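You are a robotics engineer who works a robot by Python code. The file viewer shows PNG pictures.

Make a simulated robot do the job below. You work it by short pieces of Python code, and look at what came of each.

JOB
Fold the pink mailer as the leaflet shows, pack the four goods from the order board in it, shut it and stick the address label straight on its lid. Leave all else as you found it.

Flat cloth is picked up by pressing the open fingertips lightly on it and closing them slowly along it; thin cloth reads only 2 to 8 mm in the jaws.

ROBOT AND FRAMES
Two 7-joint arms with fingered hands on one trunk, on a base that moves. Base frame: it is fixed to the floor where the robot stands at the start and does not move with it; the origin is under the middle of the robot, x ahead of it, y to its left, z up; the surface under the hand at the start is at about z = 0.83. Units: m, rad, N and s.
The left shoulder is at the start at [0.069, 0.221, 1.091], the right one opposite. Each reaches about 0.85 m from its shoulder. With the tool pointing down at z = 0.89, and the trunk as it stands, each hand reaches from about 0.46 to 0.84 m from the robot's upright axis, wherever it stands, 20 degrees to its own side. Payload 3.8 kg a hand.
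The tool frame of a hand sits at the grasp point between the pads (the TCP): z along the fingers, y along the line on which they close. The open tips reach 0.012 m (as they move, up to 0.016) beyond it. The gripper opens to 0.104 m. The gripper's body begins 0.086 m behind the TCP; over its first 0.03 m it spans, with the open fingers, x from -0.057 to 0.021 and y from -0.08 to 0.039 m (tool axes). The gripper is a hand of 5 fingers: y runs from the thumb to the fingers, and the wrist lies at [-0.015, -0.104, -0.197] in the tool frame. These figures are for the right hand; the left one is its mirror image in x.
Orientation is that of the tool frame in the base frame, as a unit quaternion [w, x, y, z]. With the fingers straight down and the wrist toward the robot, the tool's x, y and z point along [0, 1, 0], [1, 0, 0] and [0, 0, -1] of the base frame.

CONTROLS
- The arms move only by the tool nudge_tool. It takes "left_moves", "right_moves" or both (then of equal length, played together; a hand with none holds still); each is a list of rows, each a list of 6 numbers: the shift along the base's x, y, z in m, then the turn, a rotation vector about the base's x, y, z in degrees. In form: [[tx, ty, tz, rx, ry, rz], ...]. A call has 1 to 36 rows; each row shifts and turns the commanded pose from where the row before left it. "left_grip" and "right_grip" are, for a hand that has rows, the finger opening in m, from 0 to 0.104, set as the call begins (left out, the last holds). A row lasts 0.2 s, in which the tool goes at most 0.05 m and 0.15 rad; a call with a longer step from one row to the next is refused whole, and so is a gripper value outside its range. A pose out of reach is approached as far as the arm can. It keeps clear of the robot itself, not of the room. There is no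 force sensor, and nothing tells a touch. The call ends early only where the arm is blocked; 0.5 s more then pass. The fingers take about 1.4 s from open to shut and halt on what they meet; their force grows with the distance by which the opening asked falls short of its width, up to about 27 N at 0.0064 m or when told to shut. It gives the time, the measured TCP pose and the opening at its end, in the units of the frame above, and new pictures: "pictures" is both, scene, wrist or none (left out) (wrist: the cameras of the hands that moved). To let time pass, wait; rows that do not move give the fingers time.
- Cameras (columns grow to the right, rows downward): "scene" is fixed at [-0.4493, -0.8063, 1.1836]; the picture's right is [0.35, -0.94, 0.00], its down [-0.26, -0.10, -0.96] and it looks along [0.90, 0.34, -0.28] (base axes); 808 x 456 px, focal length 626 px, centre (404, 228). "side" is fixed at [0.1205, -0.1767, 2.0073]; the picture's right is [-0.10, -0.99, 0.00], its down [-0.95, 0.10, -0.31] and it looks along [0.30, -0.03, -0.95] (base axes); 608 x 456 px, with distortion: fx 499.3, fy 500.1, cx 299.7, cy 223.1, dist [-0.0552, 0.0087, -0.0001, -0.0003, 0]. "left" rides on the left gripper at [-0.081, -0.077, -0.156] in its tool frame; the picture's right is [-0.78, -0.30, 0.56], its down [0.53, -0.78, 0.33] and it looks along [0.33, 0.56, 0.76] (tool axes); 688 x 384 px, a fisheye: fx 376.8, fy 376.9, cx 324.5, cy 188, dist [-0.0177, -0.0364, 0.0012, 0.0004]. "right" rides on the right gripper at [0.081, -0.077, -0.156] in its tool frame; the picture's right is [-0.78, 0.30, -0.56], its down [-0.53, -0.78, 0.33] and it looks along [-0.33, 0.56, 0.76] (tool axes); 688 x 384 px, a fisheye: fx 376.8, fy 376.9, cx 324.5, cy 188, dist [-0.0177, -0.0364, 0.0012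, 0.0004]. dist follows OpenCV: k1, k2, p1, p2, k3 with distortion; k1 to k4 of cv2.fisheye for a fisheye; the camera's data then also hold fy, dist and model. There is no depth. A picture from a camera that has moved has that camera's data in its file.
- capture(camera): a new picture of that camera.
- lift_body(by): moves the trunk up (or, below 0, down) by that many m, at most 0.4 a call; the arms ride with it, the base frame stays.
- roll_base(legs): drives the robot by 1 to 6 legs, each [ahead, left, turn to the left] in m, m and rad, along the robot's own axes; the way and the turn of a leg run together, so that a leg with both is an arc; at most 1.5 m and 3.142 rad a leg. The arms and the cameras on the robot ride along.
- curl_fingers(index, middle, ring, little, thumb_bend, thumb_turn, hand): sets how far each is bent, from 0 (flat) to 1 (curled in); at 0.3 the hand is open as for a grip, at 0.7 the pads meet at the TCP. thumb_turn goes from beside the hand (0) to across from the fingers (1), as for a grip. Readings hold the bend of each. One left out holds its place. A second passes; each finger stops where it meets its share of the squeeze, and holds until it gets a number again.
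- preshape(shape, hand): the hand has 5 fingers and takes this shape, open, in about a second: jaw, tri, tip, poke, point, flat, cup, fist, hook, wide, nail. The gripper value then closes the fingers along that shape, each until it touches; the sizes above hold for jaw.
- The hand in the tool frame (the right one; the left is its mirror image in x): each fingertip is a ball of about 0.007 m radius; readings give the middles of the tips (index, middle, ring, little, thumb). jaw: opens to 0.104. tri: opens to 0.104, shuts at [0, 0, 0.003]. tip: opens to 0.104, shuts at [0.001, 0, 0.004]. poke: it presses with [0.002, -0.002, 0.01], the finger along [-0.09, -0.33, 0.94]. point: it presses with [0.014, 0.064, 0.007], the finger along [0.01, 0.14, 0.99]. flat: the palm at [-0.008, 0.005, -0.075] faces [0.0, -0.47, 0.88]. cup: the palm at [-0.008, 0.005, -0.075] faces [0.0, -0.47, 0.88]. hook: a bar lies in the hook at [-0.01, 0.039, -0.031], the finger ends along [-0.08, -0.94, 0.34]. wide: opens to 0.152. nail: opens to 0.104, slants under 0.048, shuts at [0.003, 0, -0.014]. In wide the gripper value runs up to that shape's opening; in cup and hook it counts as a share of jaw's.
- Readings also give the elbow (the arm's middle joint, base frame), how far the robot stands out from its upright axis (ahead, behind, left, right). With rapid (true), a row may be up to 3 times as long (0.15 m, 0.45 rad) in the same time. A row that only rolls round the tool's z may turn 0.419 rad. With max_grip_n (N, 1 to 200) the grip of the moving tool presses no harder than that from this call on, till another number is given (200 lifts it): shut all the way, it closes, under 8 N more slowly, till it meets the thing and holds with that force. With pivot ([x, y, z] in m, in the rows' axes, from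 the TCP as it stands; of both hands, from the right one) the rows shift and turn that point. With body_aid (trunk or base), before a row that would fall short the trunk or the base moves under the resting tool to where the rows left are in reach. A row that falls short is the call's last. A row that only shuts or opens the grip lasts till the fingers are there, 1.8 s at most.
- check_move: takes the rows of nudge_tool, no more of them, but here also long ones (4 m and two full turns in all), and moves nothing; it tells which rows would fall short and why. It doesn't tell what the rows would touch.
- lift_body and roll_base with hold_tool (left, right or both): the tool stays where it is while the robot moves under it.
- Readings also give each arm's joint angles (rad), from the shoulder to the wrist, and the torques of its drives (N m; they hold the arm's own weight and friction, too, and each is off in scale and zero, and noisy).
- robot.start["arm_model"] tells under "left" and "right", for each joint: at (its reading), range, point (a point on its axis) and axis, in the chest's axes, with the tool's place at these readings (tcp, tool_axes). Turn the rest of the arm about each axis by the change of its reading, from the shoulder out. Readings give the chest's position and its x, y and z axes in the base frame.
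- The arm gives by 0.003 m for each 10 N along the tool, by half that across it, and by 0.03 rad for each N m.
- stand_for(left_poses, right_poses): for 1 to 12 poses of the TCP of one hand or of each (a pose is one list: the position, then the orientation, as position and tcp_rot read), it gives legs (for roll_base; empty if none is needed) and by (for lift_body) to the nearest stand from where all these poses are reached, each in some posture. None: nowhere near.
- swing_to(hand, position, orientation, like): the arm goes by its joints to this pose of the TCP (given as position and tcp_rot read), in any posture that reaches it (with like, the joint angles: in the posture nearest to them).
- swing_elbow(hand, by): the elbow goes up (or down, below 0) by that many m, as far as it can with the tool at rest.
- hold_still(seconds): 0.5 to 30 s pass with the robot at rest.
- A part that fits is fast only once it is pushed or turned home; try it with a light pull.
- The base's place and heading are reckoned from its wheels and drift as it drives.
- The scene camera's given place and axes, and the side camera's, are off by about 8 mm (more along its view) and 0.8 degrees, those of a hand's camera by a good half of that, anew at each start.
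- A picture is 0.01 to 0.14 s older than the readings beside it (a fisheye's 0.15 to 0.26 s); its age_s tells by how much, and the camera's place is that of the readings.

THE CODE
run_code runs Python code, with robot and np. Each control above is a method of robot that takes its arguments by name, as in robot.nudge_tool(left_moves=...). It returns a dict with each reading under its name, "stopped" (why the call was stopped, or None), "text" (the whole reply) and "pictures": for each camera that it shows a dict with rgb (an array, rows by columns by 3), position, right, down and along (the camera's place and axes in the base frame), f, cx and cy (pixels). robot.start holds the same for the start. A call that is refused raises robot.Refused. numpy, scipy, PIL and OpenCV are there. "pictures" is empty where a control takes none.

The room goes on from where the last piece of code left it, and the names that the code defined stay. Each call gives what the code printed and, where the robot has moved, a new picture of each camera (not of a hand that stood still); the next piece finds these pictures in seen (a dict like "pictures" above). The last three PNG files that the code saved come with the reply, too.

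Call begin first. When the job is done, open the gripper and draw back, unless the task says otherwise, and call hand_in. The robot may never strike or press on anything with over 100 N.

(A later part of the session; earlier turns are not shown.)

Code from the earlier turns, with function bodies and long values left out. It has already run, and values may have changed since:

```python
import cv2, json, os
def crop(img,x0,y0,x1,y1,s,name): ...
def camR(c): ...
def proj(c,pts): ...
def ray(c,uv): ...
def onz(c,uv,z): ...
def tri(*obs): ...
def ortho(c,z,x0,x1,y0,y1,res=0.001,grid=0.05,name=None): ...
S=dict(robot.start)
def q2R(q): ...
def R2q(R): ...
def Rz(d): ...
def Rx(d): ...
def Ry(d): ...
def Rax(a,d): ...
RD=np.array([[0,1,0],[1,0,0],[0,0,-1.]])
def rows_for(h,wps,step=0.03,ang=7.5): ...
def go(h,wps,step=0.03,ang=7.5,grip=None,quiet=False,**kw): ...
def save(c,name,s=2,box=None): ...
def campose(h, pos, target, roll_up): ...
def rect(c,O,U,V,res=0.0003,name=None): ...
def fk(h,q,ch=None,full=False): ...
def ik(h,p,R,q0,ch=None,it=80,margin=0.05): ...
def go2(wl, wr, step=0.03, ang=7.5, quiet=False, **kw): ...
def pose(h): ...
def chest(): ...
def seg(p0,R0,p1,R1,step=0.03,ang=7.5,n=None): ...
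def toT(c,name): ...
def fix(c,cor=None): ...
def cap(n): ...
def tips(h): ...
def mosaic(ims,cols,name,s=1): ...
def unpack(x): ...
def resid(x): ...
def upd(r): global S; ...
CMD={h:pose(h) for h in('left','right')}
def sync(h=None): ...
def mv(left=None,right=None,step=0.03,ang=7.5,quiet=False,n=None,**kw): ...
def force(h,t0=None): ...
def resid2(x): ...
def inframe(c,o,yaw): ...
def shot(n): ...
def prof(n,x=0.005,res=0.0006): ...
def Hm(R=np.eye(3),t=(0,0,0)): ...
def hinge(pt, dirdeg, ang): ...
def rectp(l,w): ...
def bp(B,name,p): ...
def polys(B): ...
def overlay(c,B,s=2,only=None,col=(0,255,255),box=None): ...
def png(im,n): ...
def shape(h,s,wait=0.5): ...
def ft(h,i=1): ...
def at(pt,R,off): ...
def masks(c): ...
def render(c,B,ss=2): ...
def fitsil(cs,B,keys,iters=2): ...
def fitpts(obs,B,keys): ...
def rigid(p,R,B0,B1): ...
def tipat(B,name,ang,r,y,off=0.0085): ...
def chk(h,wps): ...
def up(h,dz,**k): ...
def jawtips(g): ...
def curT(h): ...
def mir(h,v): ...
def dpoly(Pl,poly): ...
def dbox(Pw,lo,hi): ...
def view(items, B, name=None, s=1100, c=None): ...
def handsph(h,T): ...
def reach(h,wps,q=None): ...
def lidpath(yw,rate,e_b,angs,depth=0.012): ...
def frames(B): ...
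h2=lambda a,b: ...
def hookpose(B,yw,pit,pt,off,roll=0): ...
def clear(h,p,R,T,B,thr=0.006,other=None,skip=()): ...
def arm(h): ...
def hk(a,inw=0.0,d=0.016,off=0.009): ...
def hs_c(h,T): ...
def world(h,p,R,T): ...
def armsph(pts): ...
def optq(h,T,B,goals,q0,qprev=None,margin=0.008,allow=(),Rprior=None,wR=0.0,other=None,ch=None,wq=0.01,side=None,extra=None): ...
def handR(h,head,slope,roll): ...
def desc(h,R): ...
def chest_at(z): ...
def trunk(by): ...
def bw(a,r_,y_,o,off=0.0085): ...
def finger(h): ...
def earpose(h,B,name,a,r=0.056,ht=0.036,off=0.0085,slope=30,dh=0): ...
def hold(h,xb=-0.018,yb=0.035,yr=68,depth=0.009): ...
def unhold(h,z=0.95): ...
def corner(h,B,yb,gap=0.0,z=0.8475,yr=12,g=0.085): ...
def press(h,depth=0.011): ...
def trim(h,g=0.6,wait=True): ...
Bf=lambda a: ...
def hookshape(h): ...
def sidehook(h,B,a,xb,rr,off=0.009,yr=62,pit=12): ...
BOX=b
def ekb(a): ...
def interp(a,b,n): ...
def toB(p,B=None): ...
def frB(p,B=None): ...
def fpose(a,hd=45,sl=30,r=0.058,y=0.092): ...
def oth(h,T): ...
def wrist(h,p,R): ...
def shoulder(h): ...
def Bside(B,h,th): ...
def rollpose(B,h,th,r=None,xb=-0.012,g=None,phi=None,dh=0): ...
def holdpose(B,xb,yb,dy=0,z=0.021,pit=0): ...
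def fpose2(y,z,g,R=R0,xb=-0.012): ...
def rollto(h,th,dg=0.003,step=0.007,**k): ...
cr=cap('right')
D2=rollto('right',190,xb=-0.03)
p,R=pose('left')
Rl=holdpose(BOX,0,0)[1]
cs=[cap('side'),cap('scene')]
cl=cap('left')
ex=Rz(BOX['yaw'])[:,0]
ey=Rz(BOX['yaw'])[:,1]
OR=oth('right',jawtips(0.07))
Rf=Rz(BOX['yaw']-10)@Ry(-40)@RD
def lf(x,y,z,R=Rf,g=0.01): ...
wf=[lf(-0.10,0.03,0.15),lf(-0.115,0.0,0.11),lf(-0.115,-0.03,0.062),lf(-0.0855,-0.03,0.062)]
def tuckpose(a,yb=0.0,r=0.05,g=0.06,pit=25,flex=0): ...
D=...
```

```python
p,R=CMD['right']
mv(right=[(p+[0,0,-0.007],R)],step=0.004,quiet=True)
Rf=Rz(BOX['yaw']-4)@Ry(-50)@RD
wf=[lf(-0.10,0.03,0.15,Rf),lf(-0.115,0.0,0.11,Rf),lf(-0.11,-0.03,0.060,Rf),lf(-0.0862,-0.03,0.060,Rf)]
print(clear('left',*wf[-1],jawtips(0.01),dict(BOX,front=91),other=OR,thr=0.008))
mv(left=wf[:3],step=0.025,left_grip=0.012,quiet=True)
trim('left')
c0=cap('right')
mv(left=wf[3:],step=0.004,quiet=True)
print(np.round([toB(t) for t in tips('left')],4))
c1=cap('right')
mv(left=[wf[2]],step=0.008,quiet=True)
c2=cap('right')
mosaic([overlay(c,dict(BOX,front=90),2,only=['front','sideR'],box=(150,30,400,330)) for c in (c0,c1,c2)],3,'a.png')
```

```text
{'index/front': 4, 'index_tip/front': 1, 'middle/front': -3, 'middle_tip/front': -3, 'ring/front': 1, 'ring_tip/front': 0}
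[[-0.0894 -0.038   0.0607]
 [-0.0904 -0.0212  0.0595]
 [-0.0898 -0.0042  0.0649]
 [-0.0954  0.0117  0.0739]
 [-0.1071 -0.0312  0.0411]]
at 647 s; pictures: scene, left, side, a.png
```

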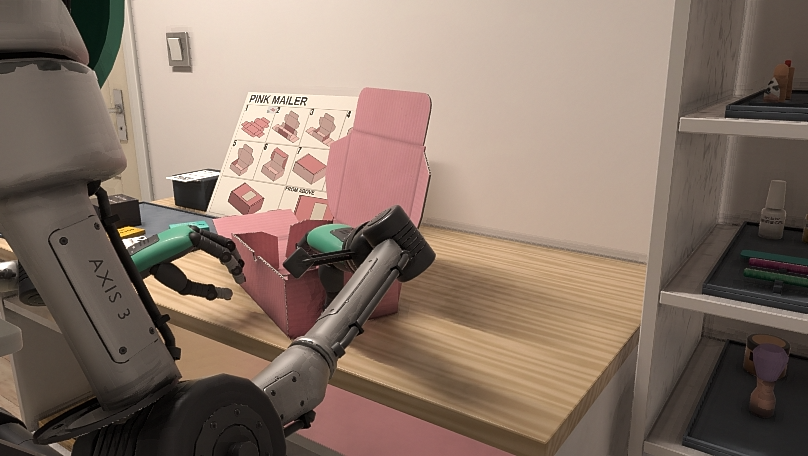

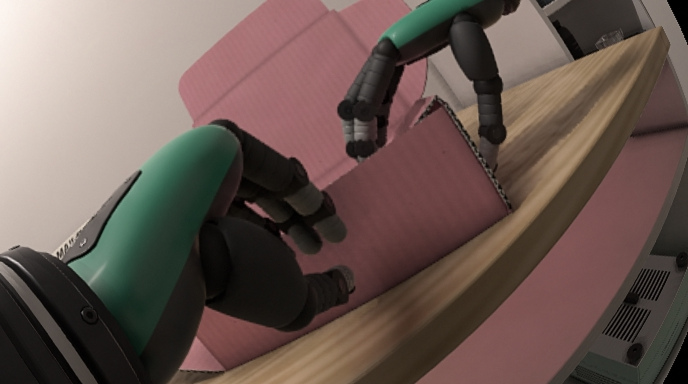

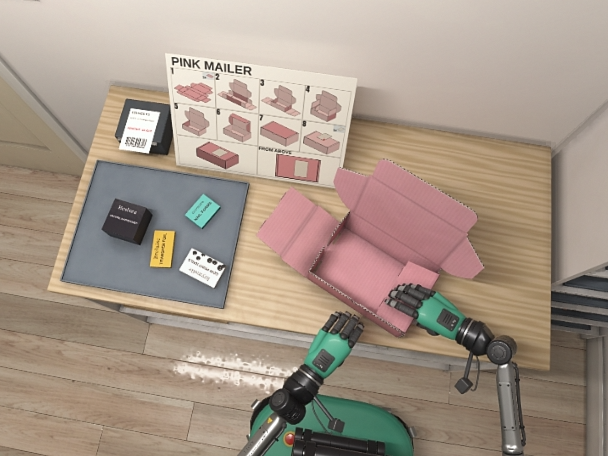

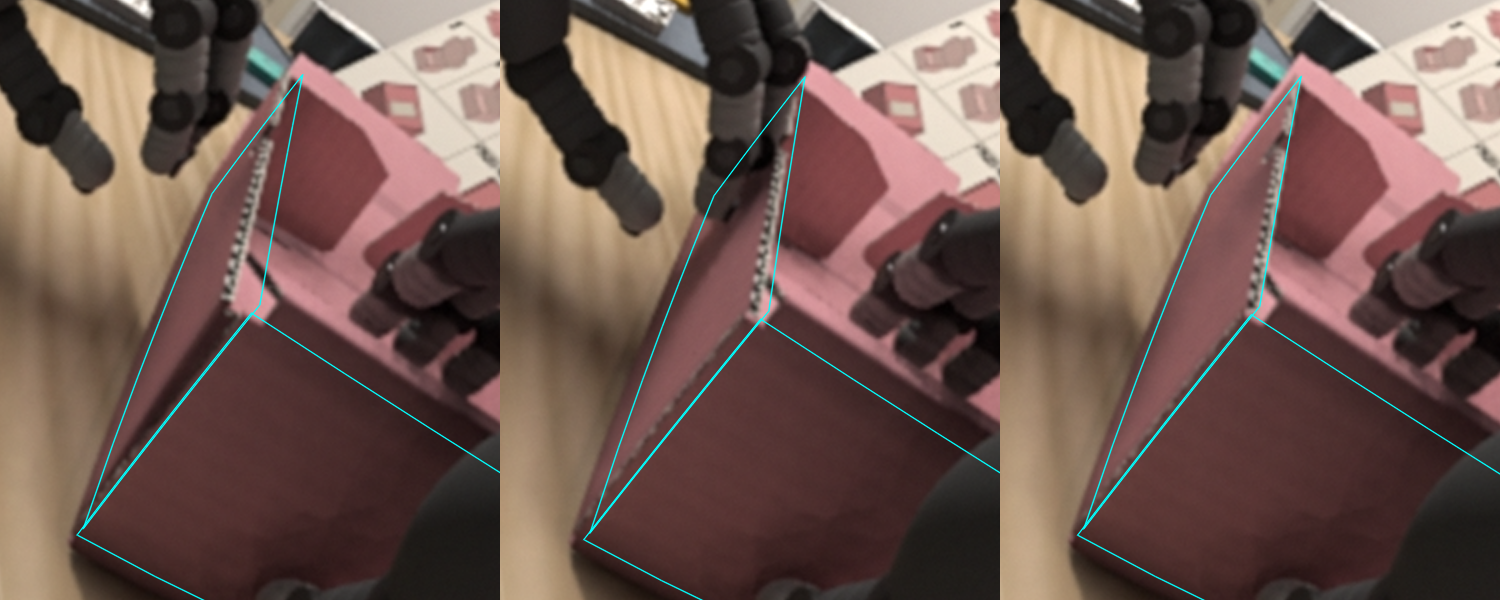

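```python
BOX.update(front=89)
w70,_=tuckpose(71.5,g=0.07)
above=(w70[0]+[0,0,0.075]-ex*0.01,w70[1])
mid=(frB([-0.07,0.04,0.22]),w70[1])
mid2=(frB([0.03,0.02,0.33]),w70[1])
way=[lf(-0.115,0.0,0.12,Rf),mid,mid2,above,w70]
pp=[CMD['left']]+way
for a,b in zip(pp[:-1],pp[1:]):
    print([clear('left',*w,jawtips(0.07),BOX,other=OR,thr=0.008) for w in interp(a,b,4)])
print(chk('left',way+[tuckpose(91,flex=8,g=0.07)[0]]))
```

```text
[{}, {}, {}, {}]
[{}, {}, {}, {}]
[{}, {}, {}, {}]
[{}, {}, {}, {}]
[{}, {}, {}, {}]
['every row is in reach']
True
at 647 s; pictures: scene, side
```

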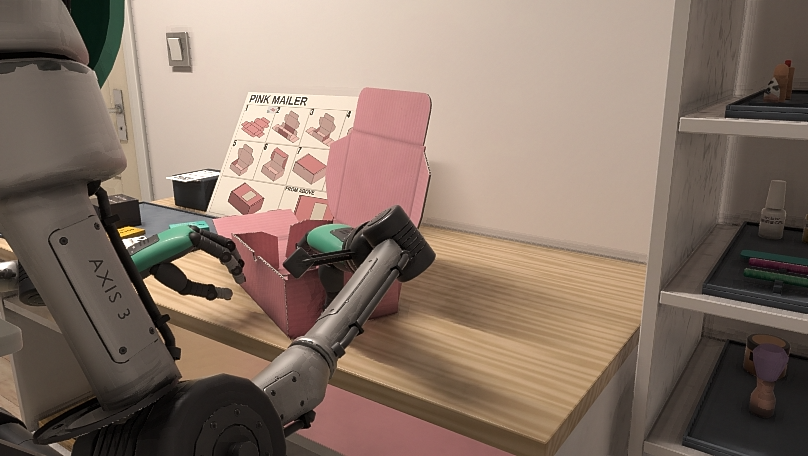

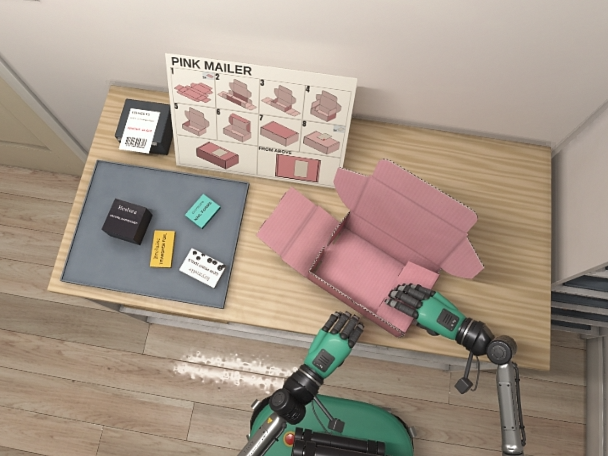

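```python
mv(left=way[:2],step=0.03,quiet=True)
mv(left=way[2:4],step=0.03,left_grip=0.073,quiet=True)
trim('left')
mv(left=way[4:],step=0.02,quiet=True)
cl=cap('left'); save(overlay(cl,BOX,1),'b.png',s=1)
D2=rollto('right',176,xb=-0.03,step=0.004)
print(np.round([toB(t) for t in tips('right')],4))
mv(left=[tuckpose(a,flex=f,g=0.07)[0] for a,f in ((77,0),(80,4),(85,6))],step=0.008,quiet=True)
cs=[cap('side'),cap('scene')]
D=fitsil(cs,dict(BOX,back=85,lid=6),['x','y','yaw','back','lid','tuck'])
mosaic([overlay(cs[1],D,2,box=(200,60,544,352)),overlay(cs[0],D,2,box=(240,100,540,392))],2,'a.png')
```

```text
right [ 0.3476 -0.3436  0.8815] err mm [ -3.2   2.9 -20. ] ang 4.05 gap 0.0748
Traceback (most recent call last):
  File "code128", line 6, in <module>
    D2=rollto('right',176,xb=-0.03,step=0.004)
  File "code119", line 4, in rollto
    mv(**{h:[(p,R)],h+'_grip':float(np.clip(g+dg,0,0.104))},step=step,ang=2.5,quiet=True)
    ~~^^^^^^^^^^^^^^^^^^^^^^^^^^^^^^^^^^^^^^^^^^^^^^^^^^^^^^^^^^^^^^^^^^^^^^^^^^^^^^^^^^^
  File "code17", line 35, in mv
    if bad: raise RuntimeError('move fell short or was stopped')
            ^^^^^^^^^^^^^^^^^^^^^^^^^^^^^^^^^^^^^^^^^^^^^^^^^^^^
RuntimeError: move fell short or was stopped
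at 655 s; pictures: scene, right, left, side, b.png
```

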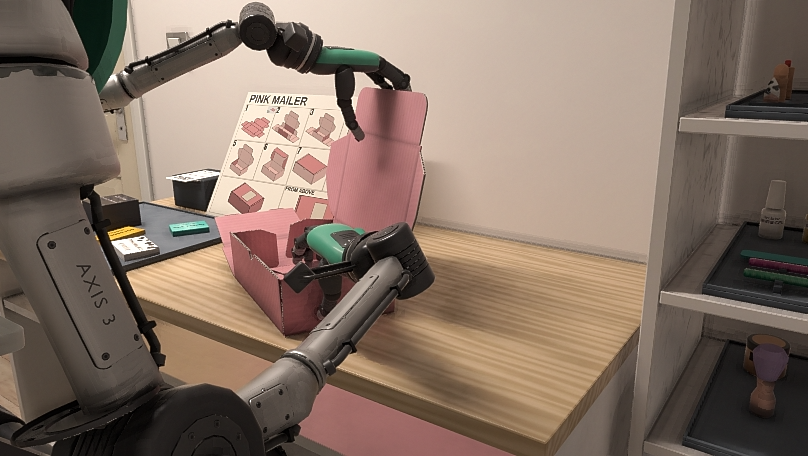

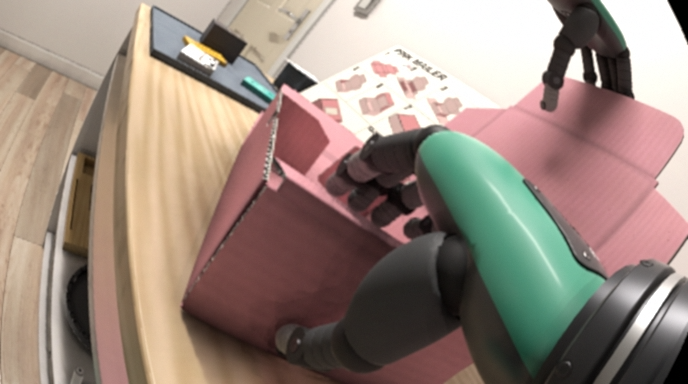

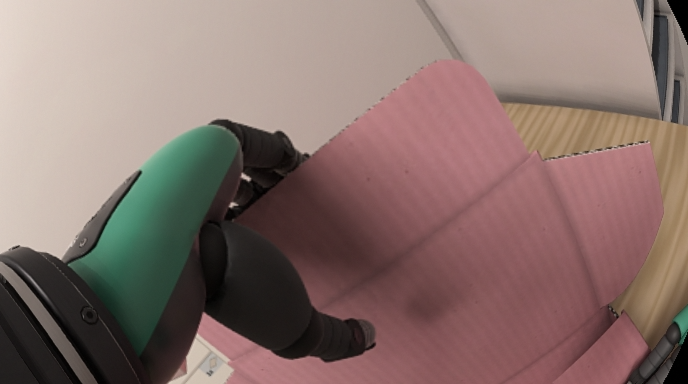

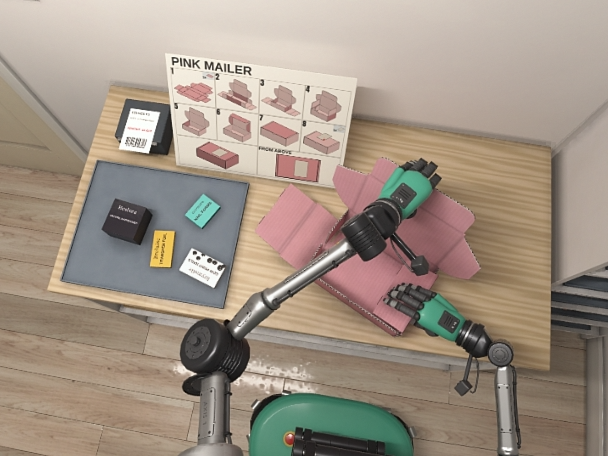

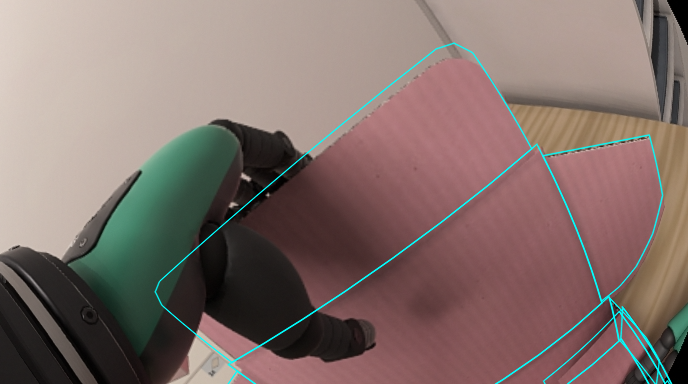

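```python
print(np.round([toB(t) for t in tips('right')],4),S['right_finger_gap'])
print(toB(CMD['right'][0]),toB(pose('right')[0]))
cs=[cap('side'),cap('scene')]; cl=cap('left'); cr=cap('right')
D=fitsil(cs,dict(BOX,back=80,spR=55,inR=55),['x','y','yaw','back','lid'])
print(np.round([toB(t,D) for t in tips('right')],4))
mosaic([overlay(cs[1],D,2,box=(200,60,544,352)),overlay(cs[0],D,2,box=(240,100,540,392))],2,'a.png')
save(overlay(cr,D,2),'b.png',s=1)
```

```text
[[-0.0407 -0.0596  0.0797]
 [-0.0232 -0.0603  0.0793]
 [-0.0072 -0.0644  0.0804]
 [ 0.0088 -0.0755  0.0875]
 [-0.0339 -0.1319  0.0245]] 0.0748
[-0.0341 -0.102   0.0515] [-0.0341 -0.102   0.0515]
{'x': 0.4244, 'y': -0.2601, 'yaw': -26.2719, 'back': 81.2443, 'lid': -4.5954} it 5 err 3996.9
[[-0.0395 -0.0666  0.0797]
 [-0.022  -0.0669  0.0793]
 [-0.0059 -0.0706  0.0804]
 [ 0.0104 -0.0815  0.0875]
 [-0.0312 -0.1387  0.0245]]
at 655 s; pictures: a.png, b.png
```

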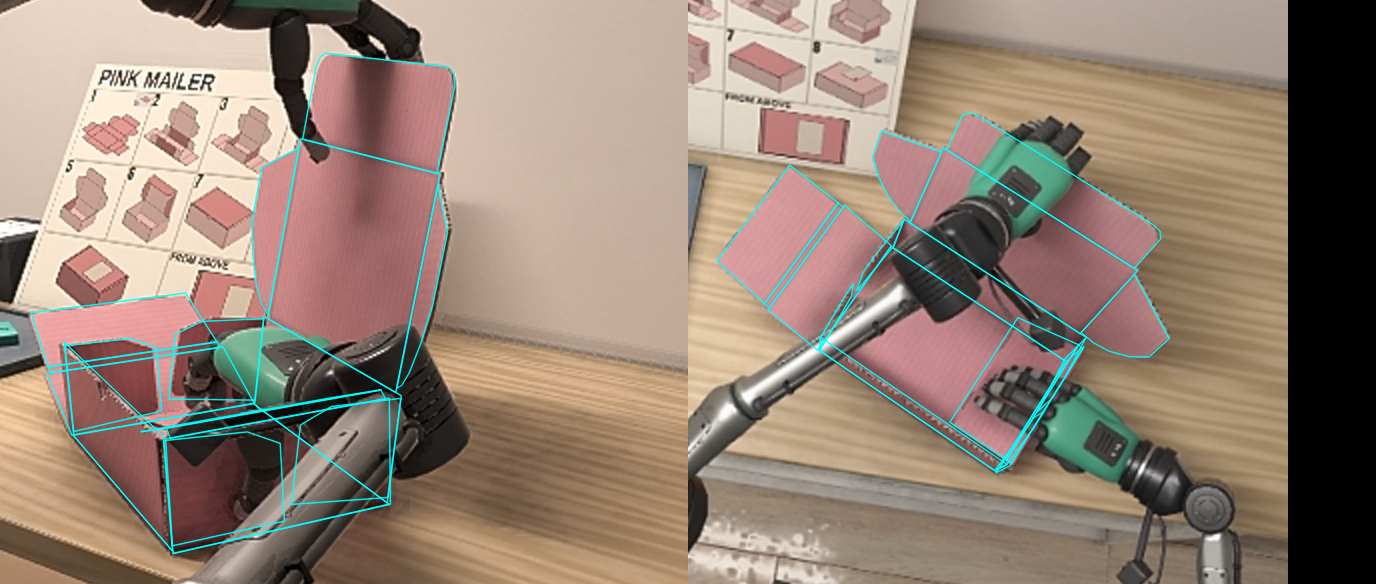

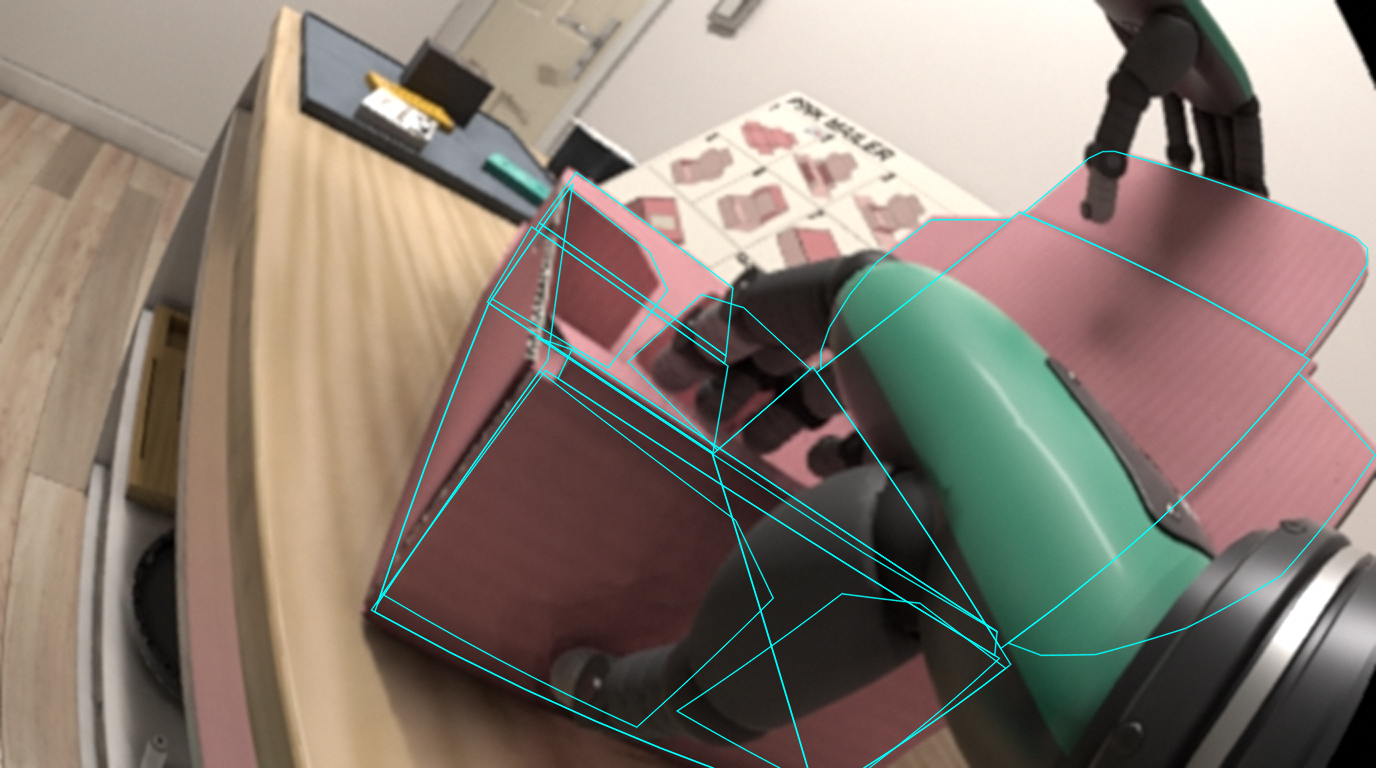

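```python
BOX.update(x=0.4244,y=-0.2601,yaw=-26.3,back=81,lid=-4)
ex=Rz(BOX['yaw'])[:,0]; ey=Rz(BOX['yaw'])[:,1]
D2=rollto('right',186,xb=-0.03,step=0.004)
print(np.round([toB(t) for t in tips('right')],4),toB(CMD['right'][0])-toB(pose('right')[0]))
mv(left=[tuckpose(a,flex=f,g=0.07)[0] for a,f in ((77,0),(82,0),(86,2))],step=0.008,quiet=True)
cs=[cap('side'),cap('scene')]
D=fitsil(cs,dict(BOX,back=86,lid=2,spR=48,inR=48),['x','y','yaw','back','lid','tuck'])
mosaic([overlay(cs[1],D,2,box=(200,60,544,352)),overlay(cs[0],D,2,box=(240,100,540,392))],2,'a.png')
```

```text
[[-0.0343 -0.0696  0.0849]
 [-0.0176 -0.0687  0.087 ]
 [-0.0011 -0.0699  0.0905]
 [ 0.0149 -0.0817  0.0985]
 [-0.0293 -0.1291  0.0448]] [-0.0015  0.0016  0.0009]
{'x': 0.4342, 'y': -0.2502, 'yaw': -27.6886, 'back': 91.8602, 'lid': -2.1421, 'tuck': 2.3497} it 7 err 4474.7
at 660 s; pictures: scene, right, left, side, a.png
```

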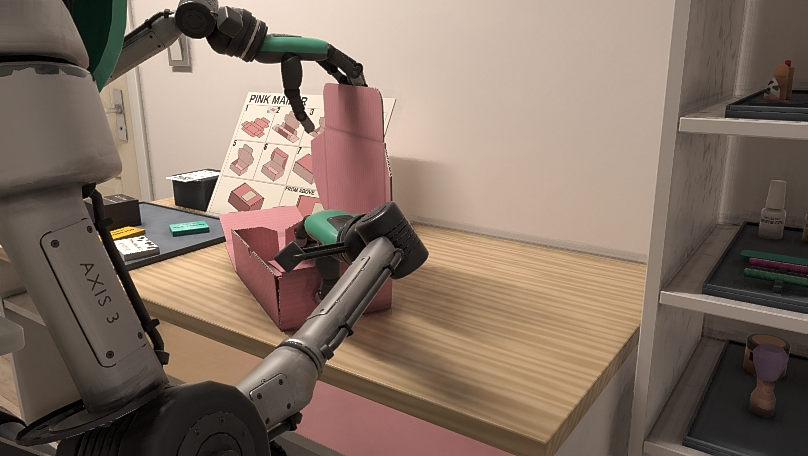

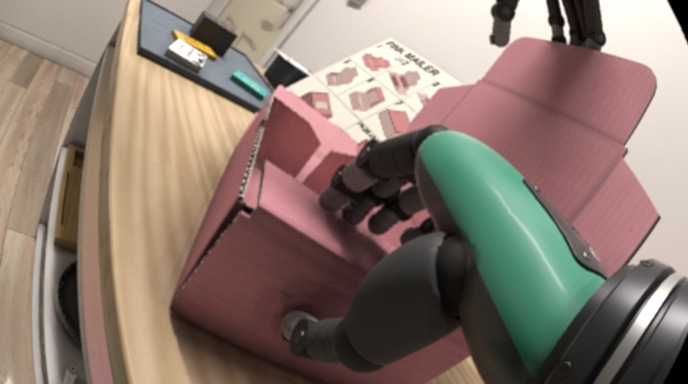

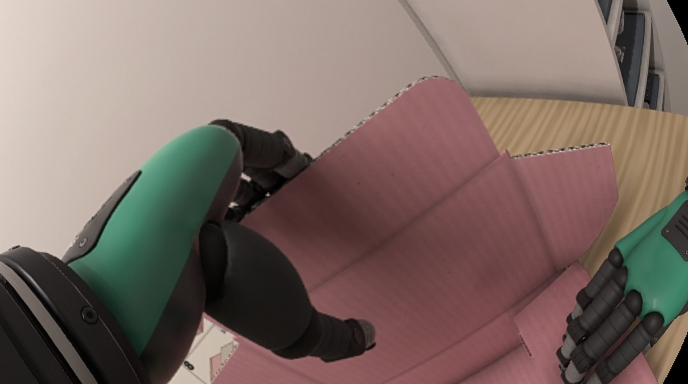

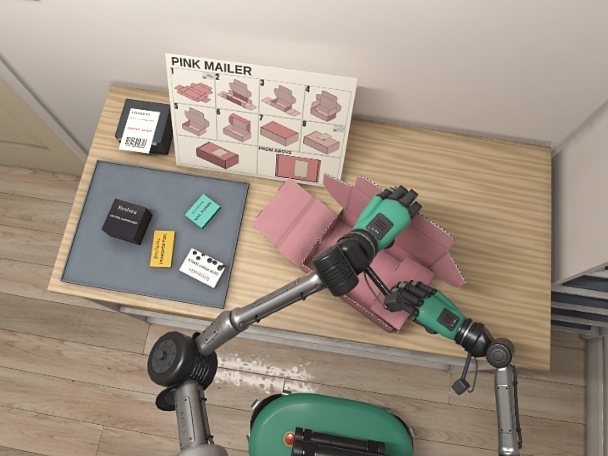

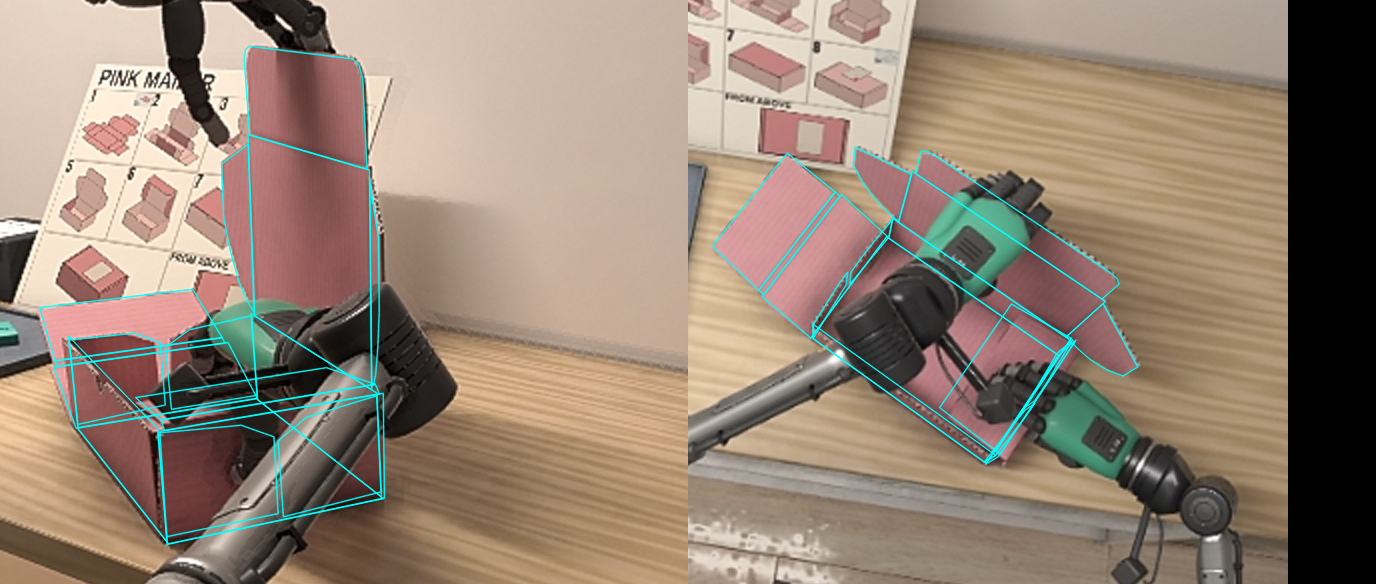

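```python
BOX.update(x=0.4342,y=-0.2502,yaw=-27.7,back=90,lid=-2,front=85,sideR=80,spR=53,inR=53)
ex=Rz(BOX['yaw'])[:,0]; ey=Rz(BOX['yaw'])[:,1]
p,R=CMD['left']
OR=oth('right',jawtips(0.07))
def pinchpose(B,yb,z,ang=None):
    a=B['front'] if ang is None else ang
    x=-0.079-z/np.tan(np.radians(a))
    return frB([x,yb,z],B), Rz(B['yaw'])@RD
pf=pinchpose(BOX,0.04,0.12,90)
way=[(p+ex*0.022,R),(p+ex*0.022+[0,0,0.075],R),(frB([-0.03,0.03,0.35]),R),(frB([-0.06,0.04,0.25]),pf[1]),pf]
pp=[CMD['left']]+way
for a,b in zip(pp[:-1],pp[1:]):
    print([clear('left',*w,jawtips(0.07),BOX,other=OR,thr=0.008) for w in interp(a,b,4)])
print(clear('left',*pinchpose(BOX,0.04,0.048),jawtips(0.04),BOX,other=OR,thr=0.012))
if chk('left',way+[pinchpose(BOX,0.04,0.048)]):
    mv(left=way[:2],step=0.012,quiet=True)
    mv(left=way[2:],step=0.03,quiet=True)
    mv(left=[CMD['left']],left_grip=0.045,quiet=True)
    trim('left')
    cs=[cap('side'),cap('scene')]; cl=cap('left'); cr=cap('right')
    D=fitsil(cs,dict(BOX),['x','y','yaw','back','lid','front','sideR'])
    mosaic([overlay(cl,D,1),overlay(cr,D,1)],2,'a.png')
    mosaic([overlay(cs[1],D,2,box=(200,60,544,352)),overlay(cs[0],D,2,box=(240,100,540,392))],2,'b.png')
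```

```text
[{'index/tuck': 0, 'index_tip/tuck': 3, 'middle_tip/tuck': 5, 'ring/tuck': 6, 'ring_tip/tuck': 5, 'little/tuck': 4, 'little_tip/tuck': 0}, {'index/tuck': 4, 'index_tip/tuck': 8, 'little/tuck': 7, 'little_tip/tuck': 5}, {}, {}]
[{}, {}, {}, {}]
[{}, {}, {}, {}]
[{}, {}, {}, {}]
[{}, {}, {}, {}]
{}
['every row is in reach']
{'x': 0.4341, 'y': -0.2498, 'yaw': -27.7959, 'back': 90.5955, 'lid': -2.1386, 'front': 85.2608, 'sideR': 83.3699} it 7 err 4585.5
at 667 s; pictures: scene, left, side, a.png, b.png
```

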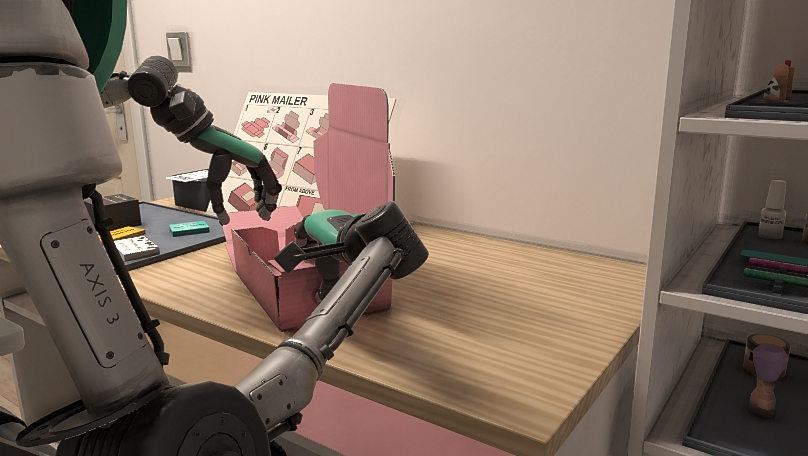

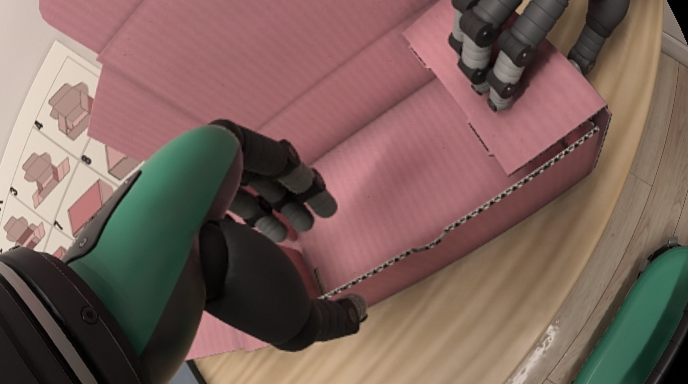

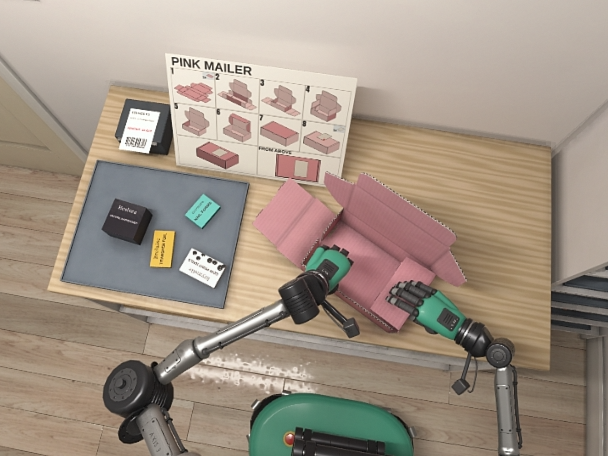

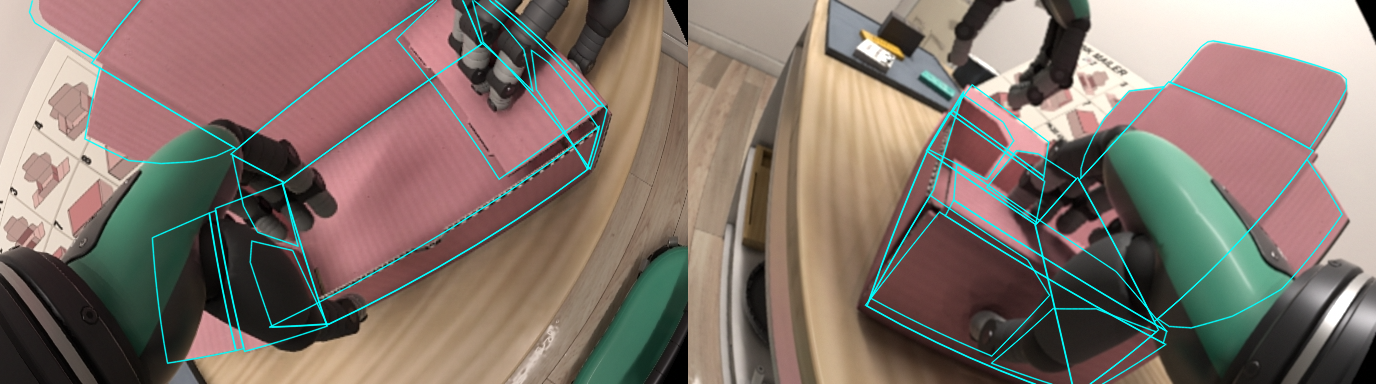

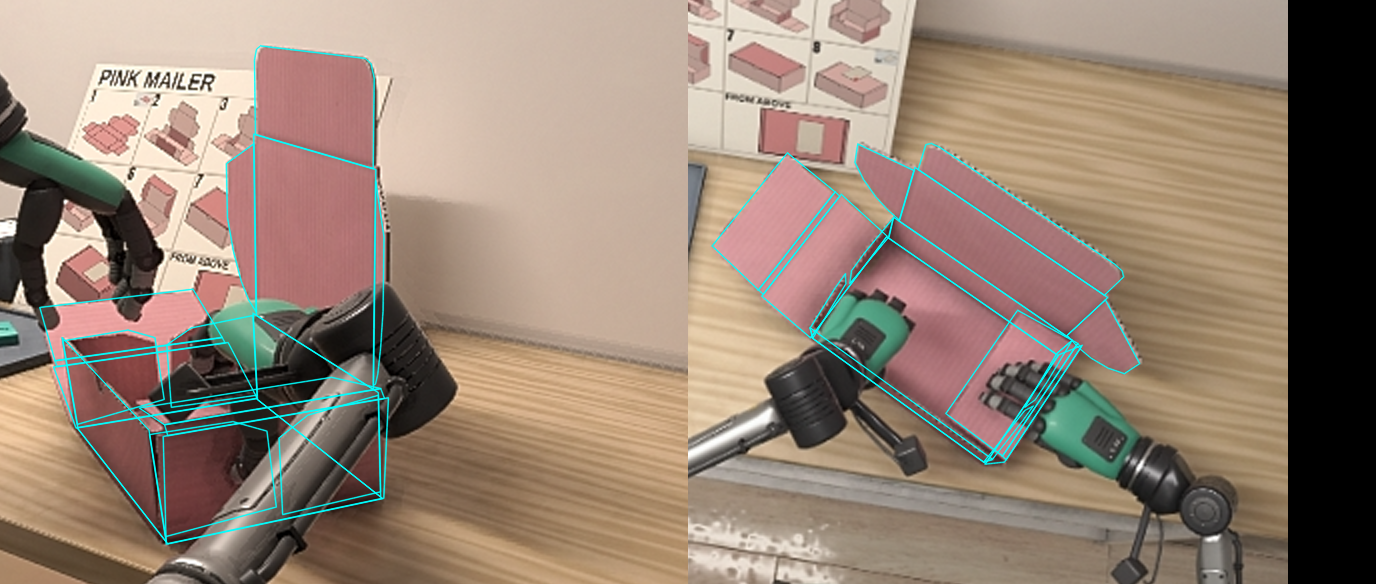

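```python
BOX.update(x=0.4338,y=-0.2502,yaw=-27.8,back=90.5,front=85,sideR=82)
ex=Rz(BOX['yaw'])[:,0]; ey=Rz(BOX['yaw'])[:,1]
pp=pinchpose(BOX,0.035,0.048)
mv(left=[pp],step=0.015,quiet=True)
trim('left')
t0l=arm('left') if False else np.array(S['left_joint torques'])
mv(left=[CMD['left']],left_grip=0.0,max_grip_n=20,quiet=True)
upd(robot.hold_still(seconds=0.5))
print(S['left_finger_gap'],np.round([toB(t) for t in tips('left')],4))
p,R=CMD['left']
mv(left=[(p+[0,0,-0.006],R),(p+[0,0,-0.006]+ex*0.0045,R)],step=0.003,quiet=True)
print(np.round([toB(t) for t in tips('left')],4), force('left',t0l))
D2=rollto('right',186,xb=-0.026,step=0.003)
print(np.round([toB(t) for t in tips('right')],4),toB(CMD['right'][0])-toB(pose('right')[0]))
cs=[cap('side'),cap('scene')]; cl=cap('left'); cr=cap('right')
D=fitsil(cs,dict(BOX,sideR=90,spR=48,inR=48,front=89),['x','y','yaw','back','lid','front'])
mosaic([overlay(cl,D,1),overlay(cr,D,1)],2,'a.png')
```

```text
0.0003 [[-0.0788  0.0309  0.0453]
 [-0.0796  0.0472  0.0445]
 [-0.0804  0.063   0.0483]
 [-0.083   0.0776  0.0611]
 [-0.0902  0.0355  0.0465]]
[[-0.0746  0.0314  0.0442]
 [-0.0763  0.0471  0.0438]
 [-0.0778  0.0626  0.0476]
 [-0.0788  0.078   0.0602]
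 [-0.0879  0.0358  0.0446]] [-3.068   3.7021 10.045 ]
[[-0.0301 -0.0647  0.0912]
 [-0.0138 -0.0645  0.0911]
 [ 0.0028 -0.0664  0.0948]
 [ 0.0174 -0.0732  0.106 ]
 [-0.024  -0.1357  0.0414]] [-0.0017 -0.0003 -0.0025]
{'x': 0.4405, 'y': -0.2427, 'yaw': -20.9154, 'back': 88.9275, 'lid': -1.1249, 'front': 82.2598} it 10 err 4434.8
at 675 s; pictures: scene, right, left, side, a.png
```

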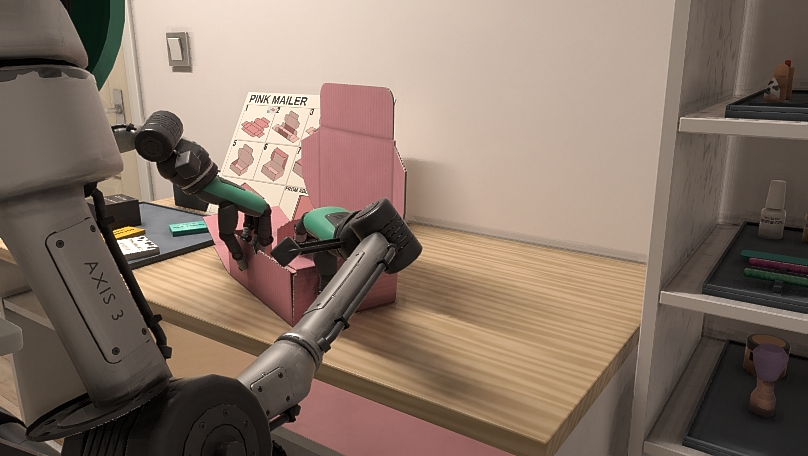

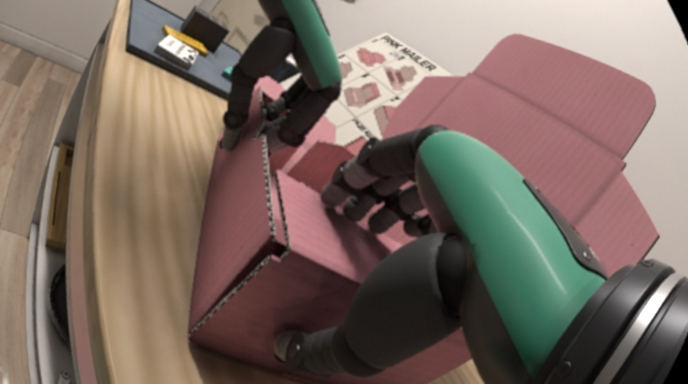

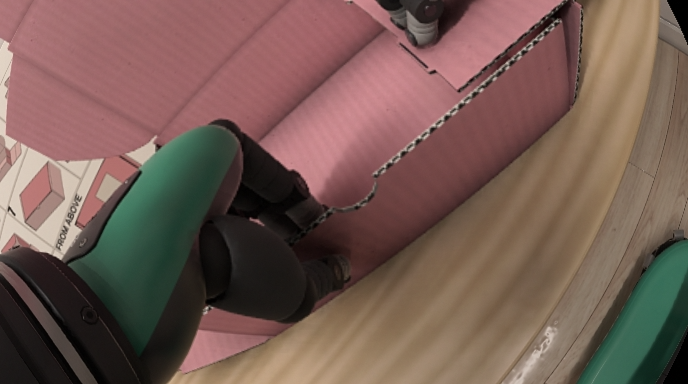

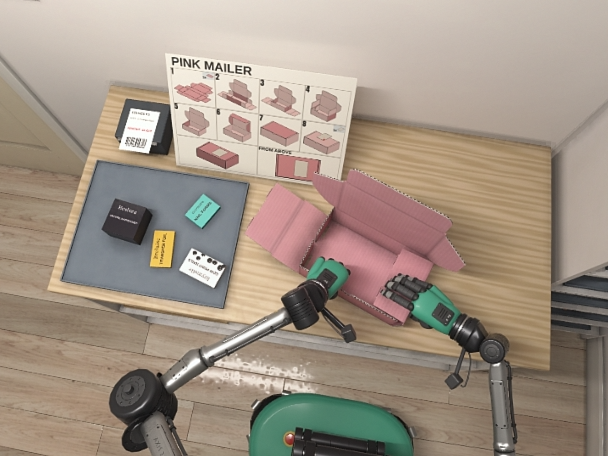

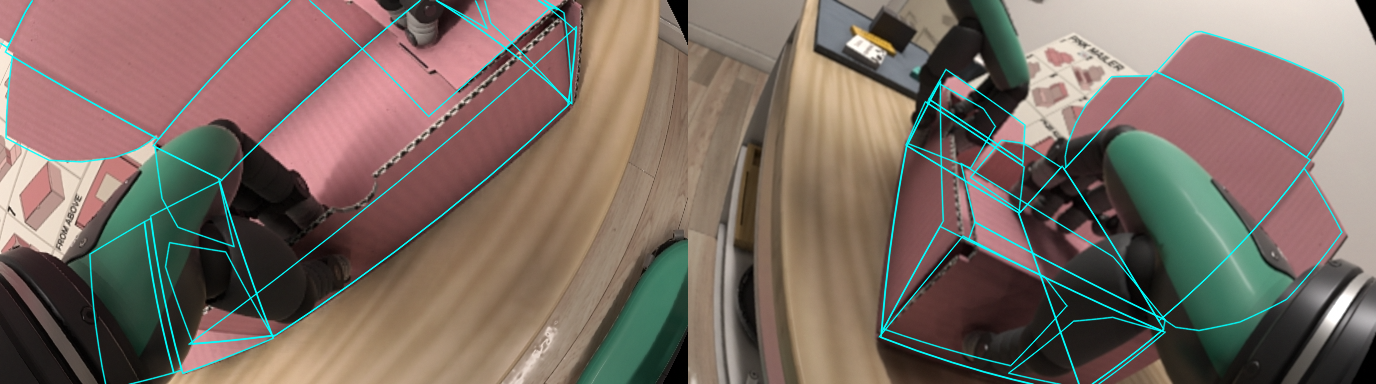

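```python
BOX.update(x=0.4405,y=-0.2427,yaw=-20.9,back=89,lid=-1.2,front=90,sideR=79)
ex=Rz(BOX['yaw'])[:,0]; ey=Rz(BOX['yaw'])[:,1]
print(np.round([toB(t) for t in tips('right')],4))
D2=rollto('right',188,xb=-0.03,step=0.003)
print(np.round([toB(t) for t in tips('right')],4),toB(CMD['right'][0])-toB(pose('right')[0]))
cs=[cap('side'),cap('scene')]; cl=cap('left'); cr=cap('right')
D=fitsil(cs,dict(BOX,sideR=90,spR=49,inR=49),['x','y','yaw','back','lid'])
mosaic([overlay(cl,D,1),overlay(cr,D,1)],2,'a.png')
print(force('left',t0l))
```

```text
[[-0.0412 -0.07    0.0912]
 [-0.025  -0.0718  0.0911]
 [-0.0088 -0.0756  0.0948]
 [ 0.0049 -0.0842  0.106 ]
 [-0.0437 -0.1413  0.0414]]
[[-0.0321 -0.0655  0.0884]
 [-0.0158 -0.0654  0.0883]
 [ 0.0008 -0.0672  0.092 ]
 [ 0.0153 -0.0739  0.1033]
 [-0.0262 -0.1374  0.0411]] [-0.0036  0.001  -0.0013]
{'x': 0.4421, 'y': -0.2411, 'yaw': -20.553, 'back': 89.3124, 'lid': -1.8293} it 7 err 4069.9
[-0.7132  2.6527  8.7879]
at 676 s; pictures: scene, right, side, a.png
```

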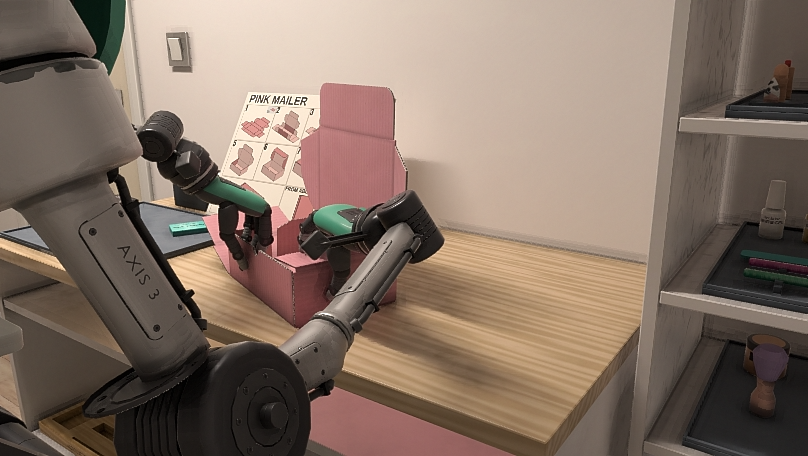

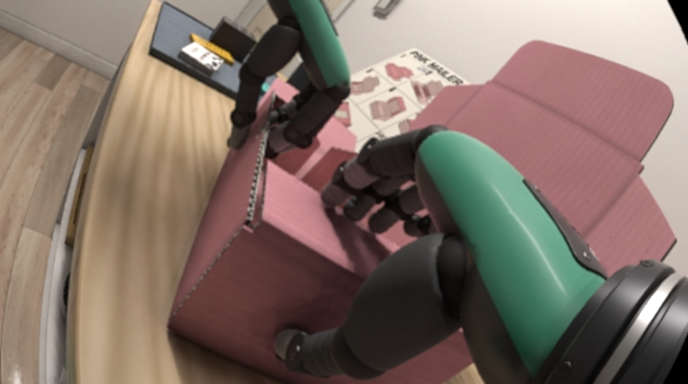

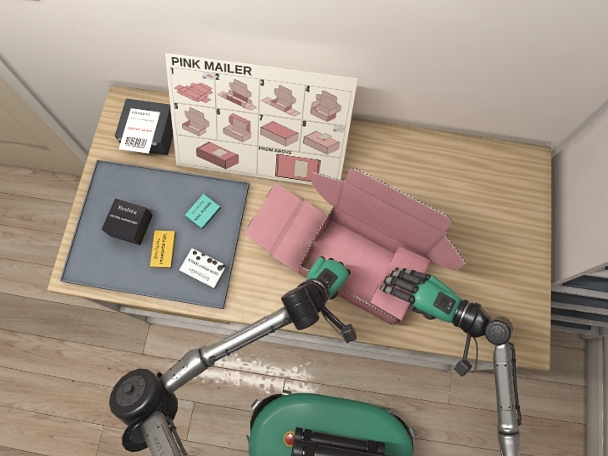

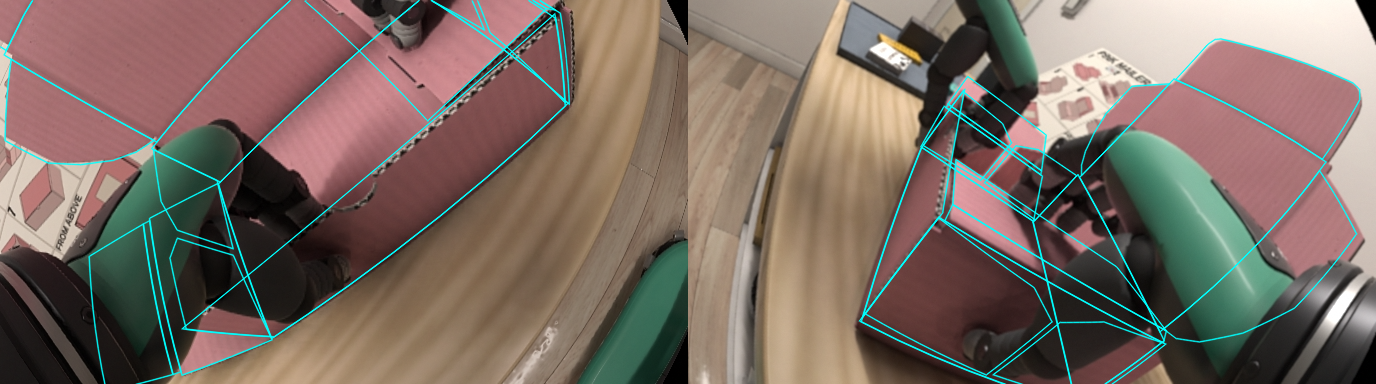

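```python
BOX.update(x=0.4421,y=-0.2411,yaw=-20.55,sideR=87)
ex=Rz(BOX['yaw'])[:,0]; ey=Rz(BOX['yaw'])[:,1]
p,R=CMD['left']; mv(left=[(p-ex*0.0012,R)],quiet=True)
def rollto(h,th,dg=0.0,step=0.004,din=0.0,dz=0.0,**k):
    p,R,g,phi,D=rollpose(BOX,h,th,**k)
    sg=1 if h=='right' else -1
    p=p+Rz(BOX['yaw'])[:,1]*sg*din+[0,0,dz]
    mv(**{h:[(p,R)],h+'_grip':float(np.clip(g+dg,0,0.104))},step=step,ang=2.5,quiet=True)
    print(th,'err',np.round(toB(pose(h)[0])-toB(p),4),'gap',S[h+'_finger_gap'],round(g,4),'idx',np.round(toB(tips(h)[0]),4),'thumb',np.round(toB(tips(h)[4]),4))
    return D
D2=rollto('right',197,xb=-0.028,din=0.003)
D2=rollto('right',207,xb=-0.028,din=0.003)
cs=[cap('side'),cap('scene')]; cl=cap('left'); cr=cap('right')
D=fitsil(cs,dict(D2),['x','y','yaw','back','lid'])
mosaic([overlay(cl,D,2,box=(344,0,688,200)),overlay(cr,D,2,box=(140,130,484,330))],2,'a.png')
```

```text
197 err [ 0.0026 -0.0014 -0.0011] gap 0.0689 0.0615 idx [-0.0311 -0.0611  0.0783] thumb [-0.0256 -0.1376  0.0373]
207 err [ 0.0033 -0.0009  0.0001] gap 0.0724 0.0556 idx [-0.0303 -0.0597  0.0708] thumb [-0.024  -0.1381  0.0366]
{'x': 0.4417, 'y': -0.2404, 'yaw': -20.6893, 'back': 88.1107, 'lid': -0.3981} it 4 err 4778.7
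at 679 s; pictures: scene, right, side, a.png
```

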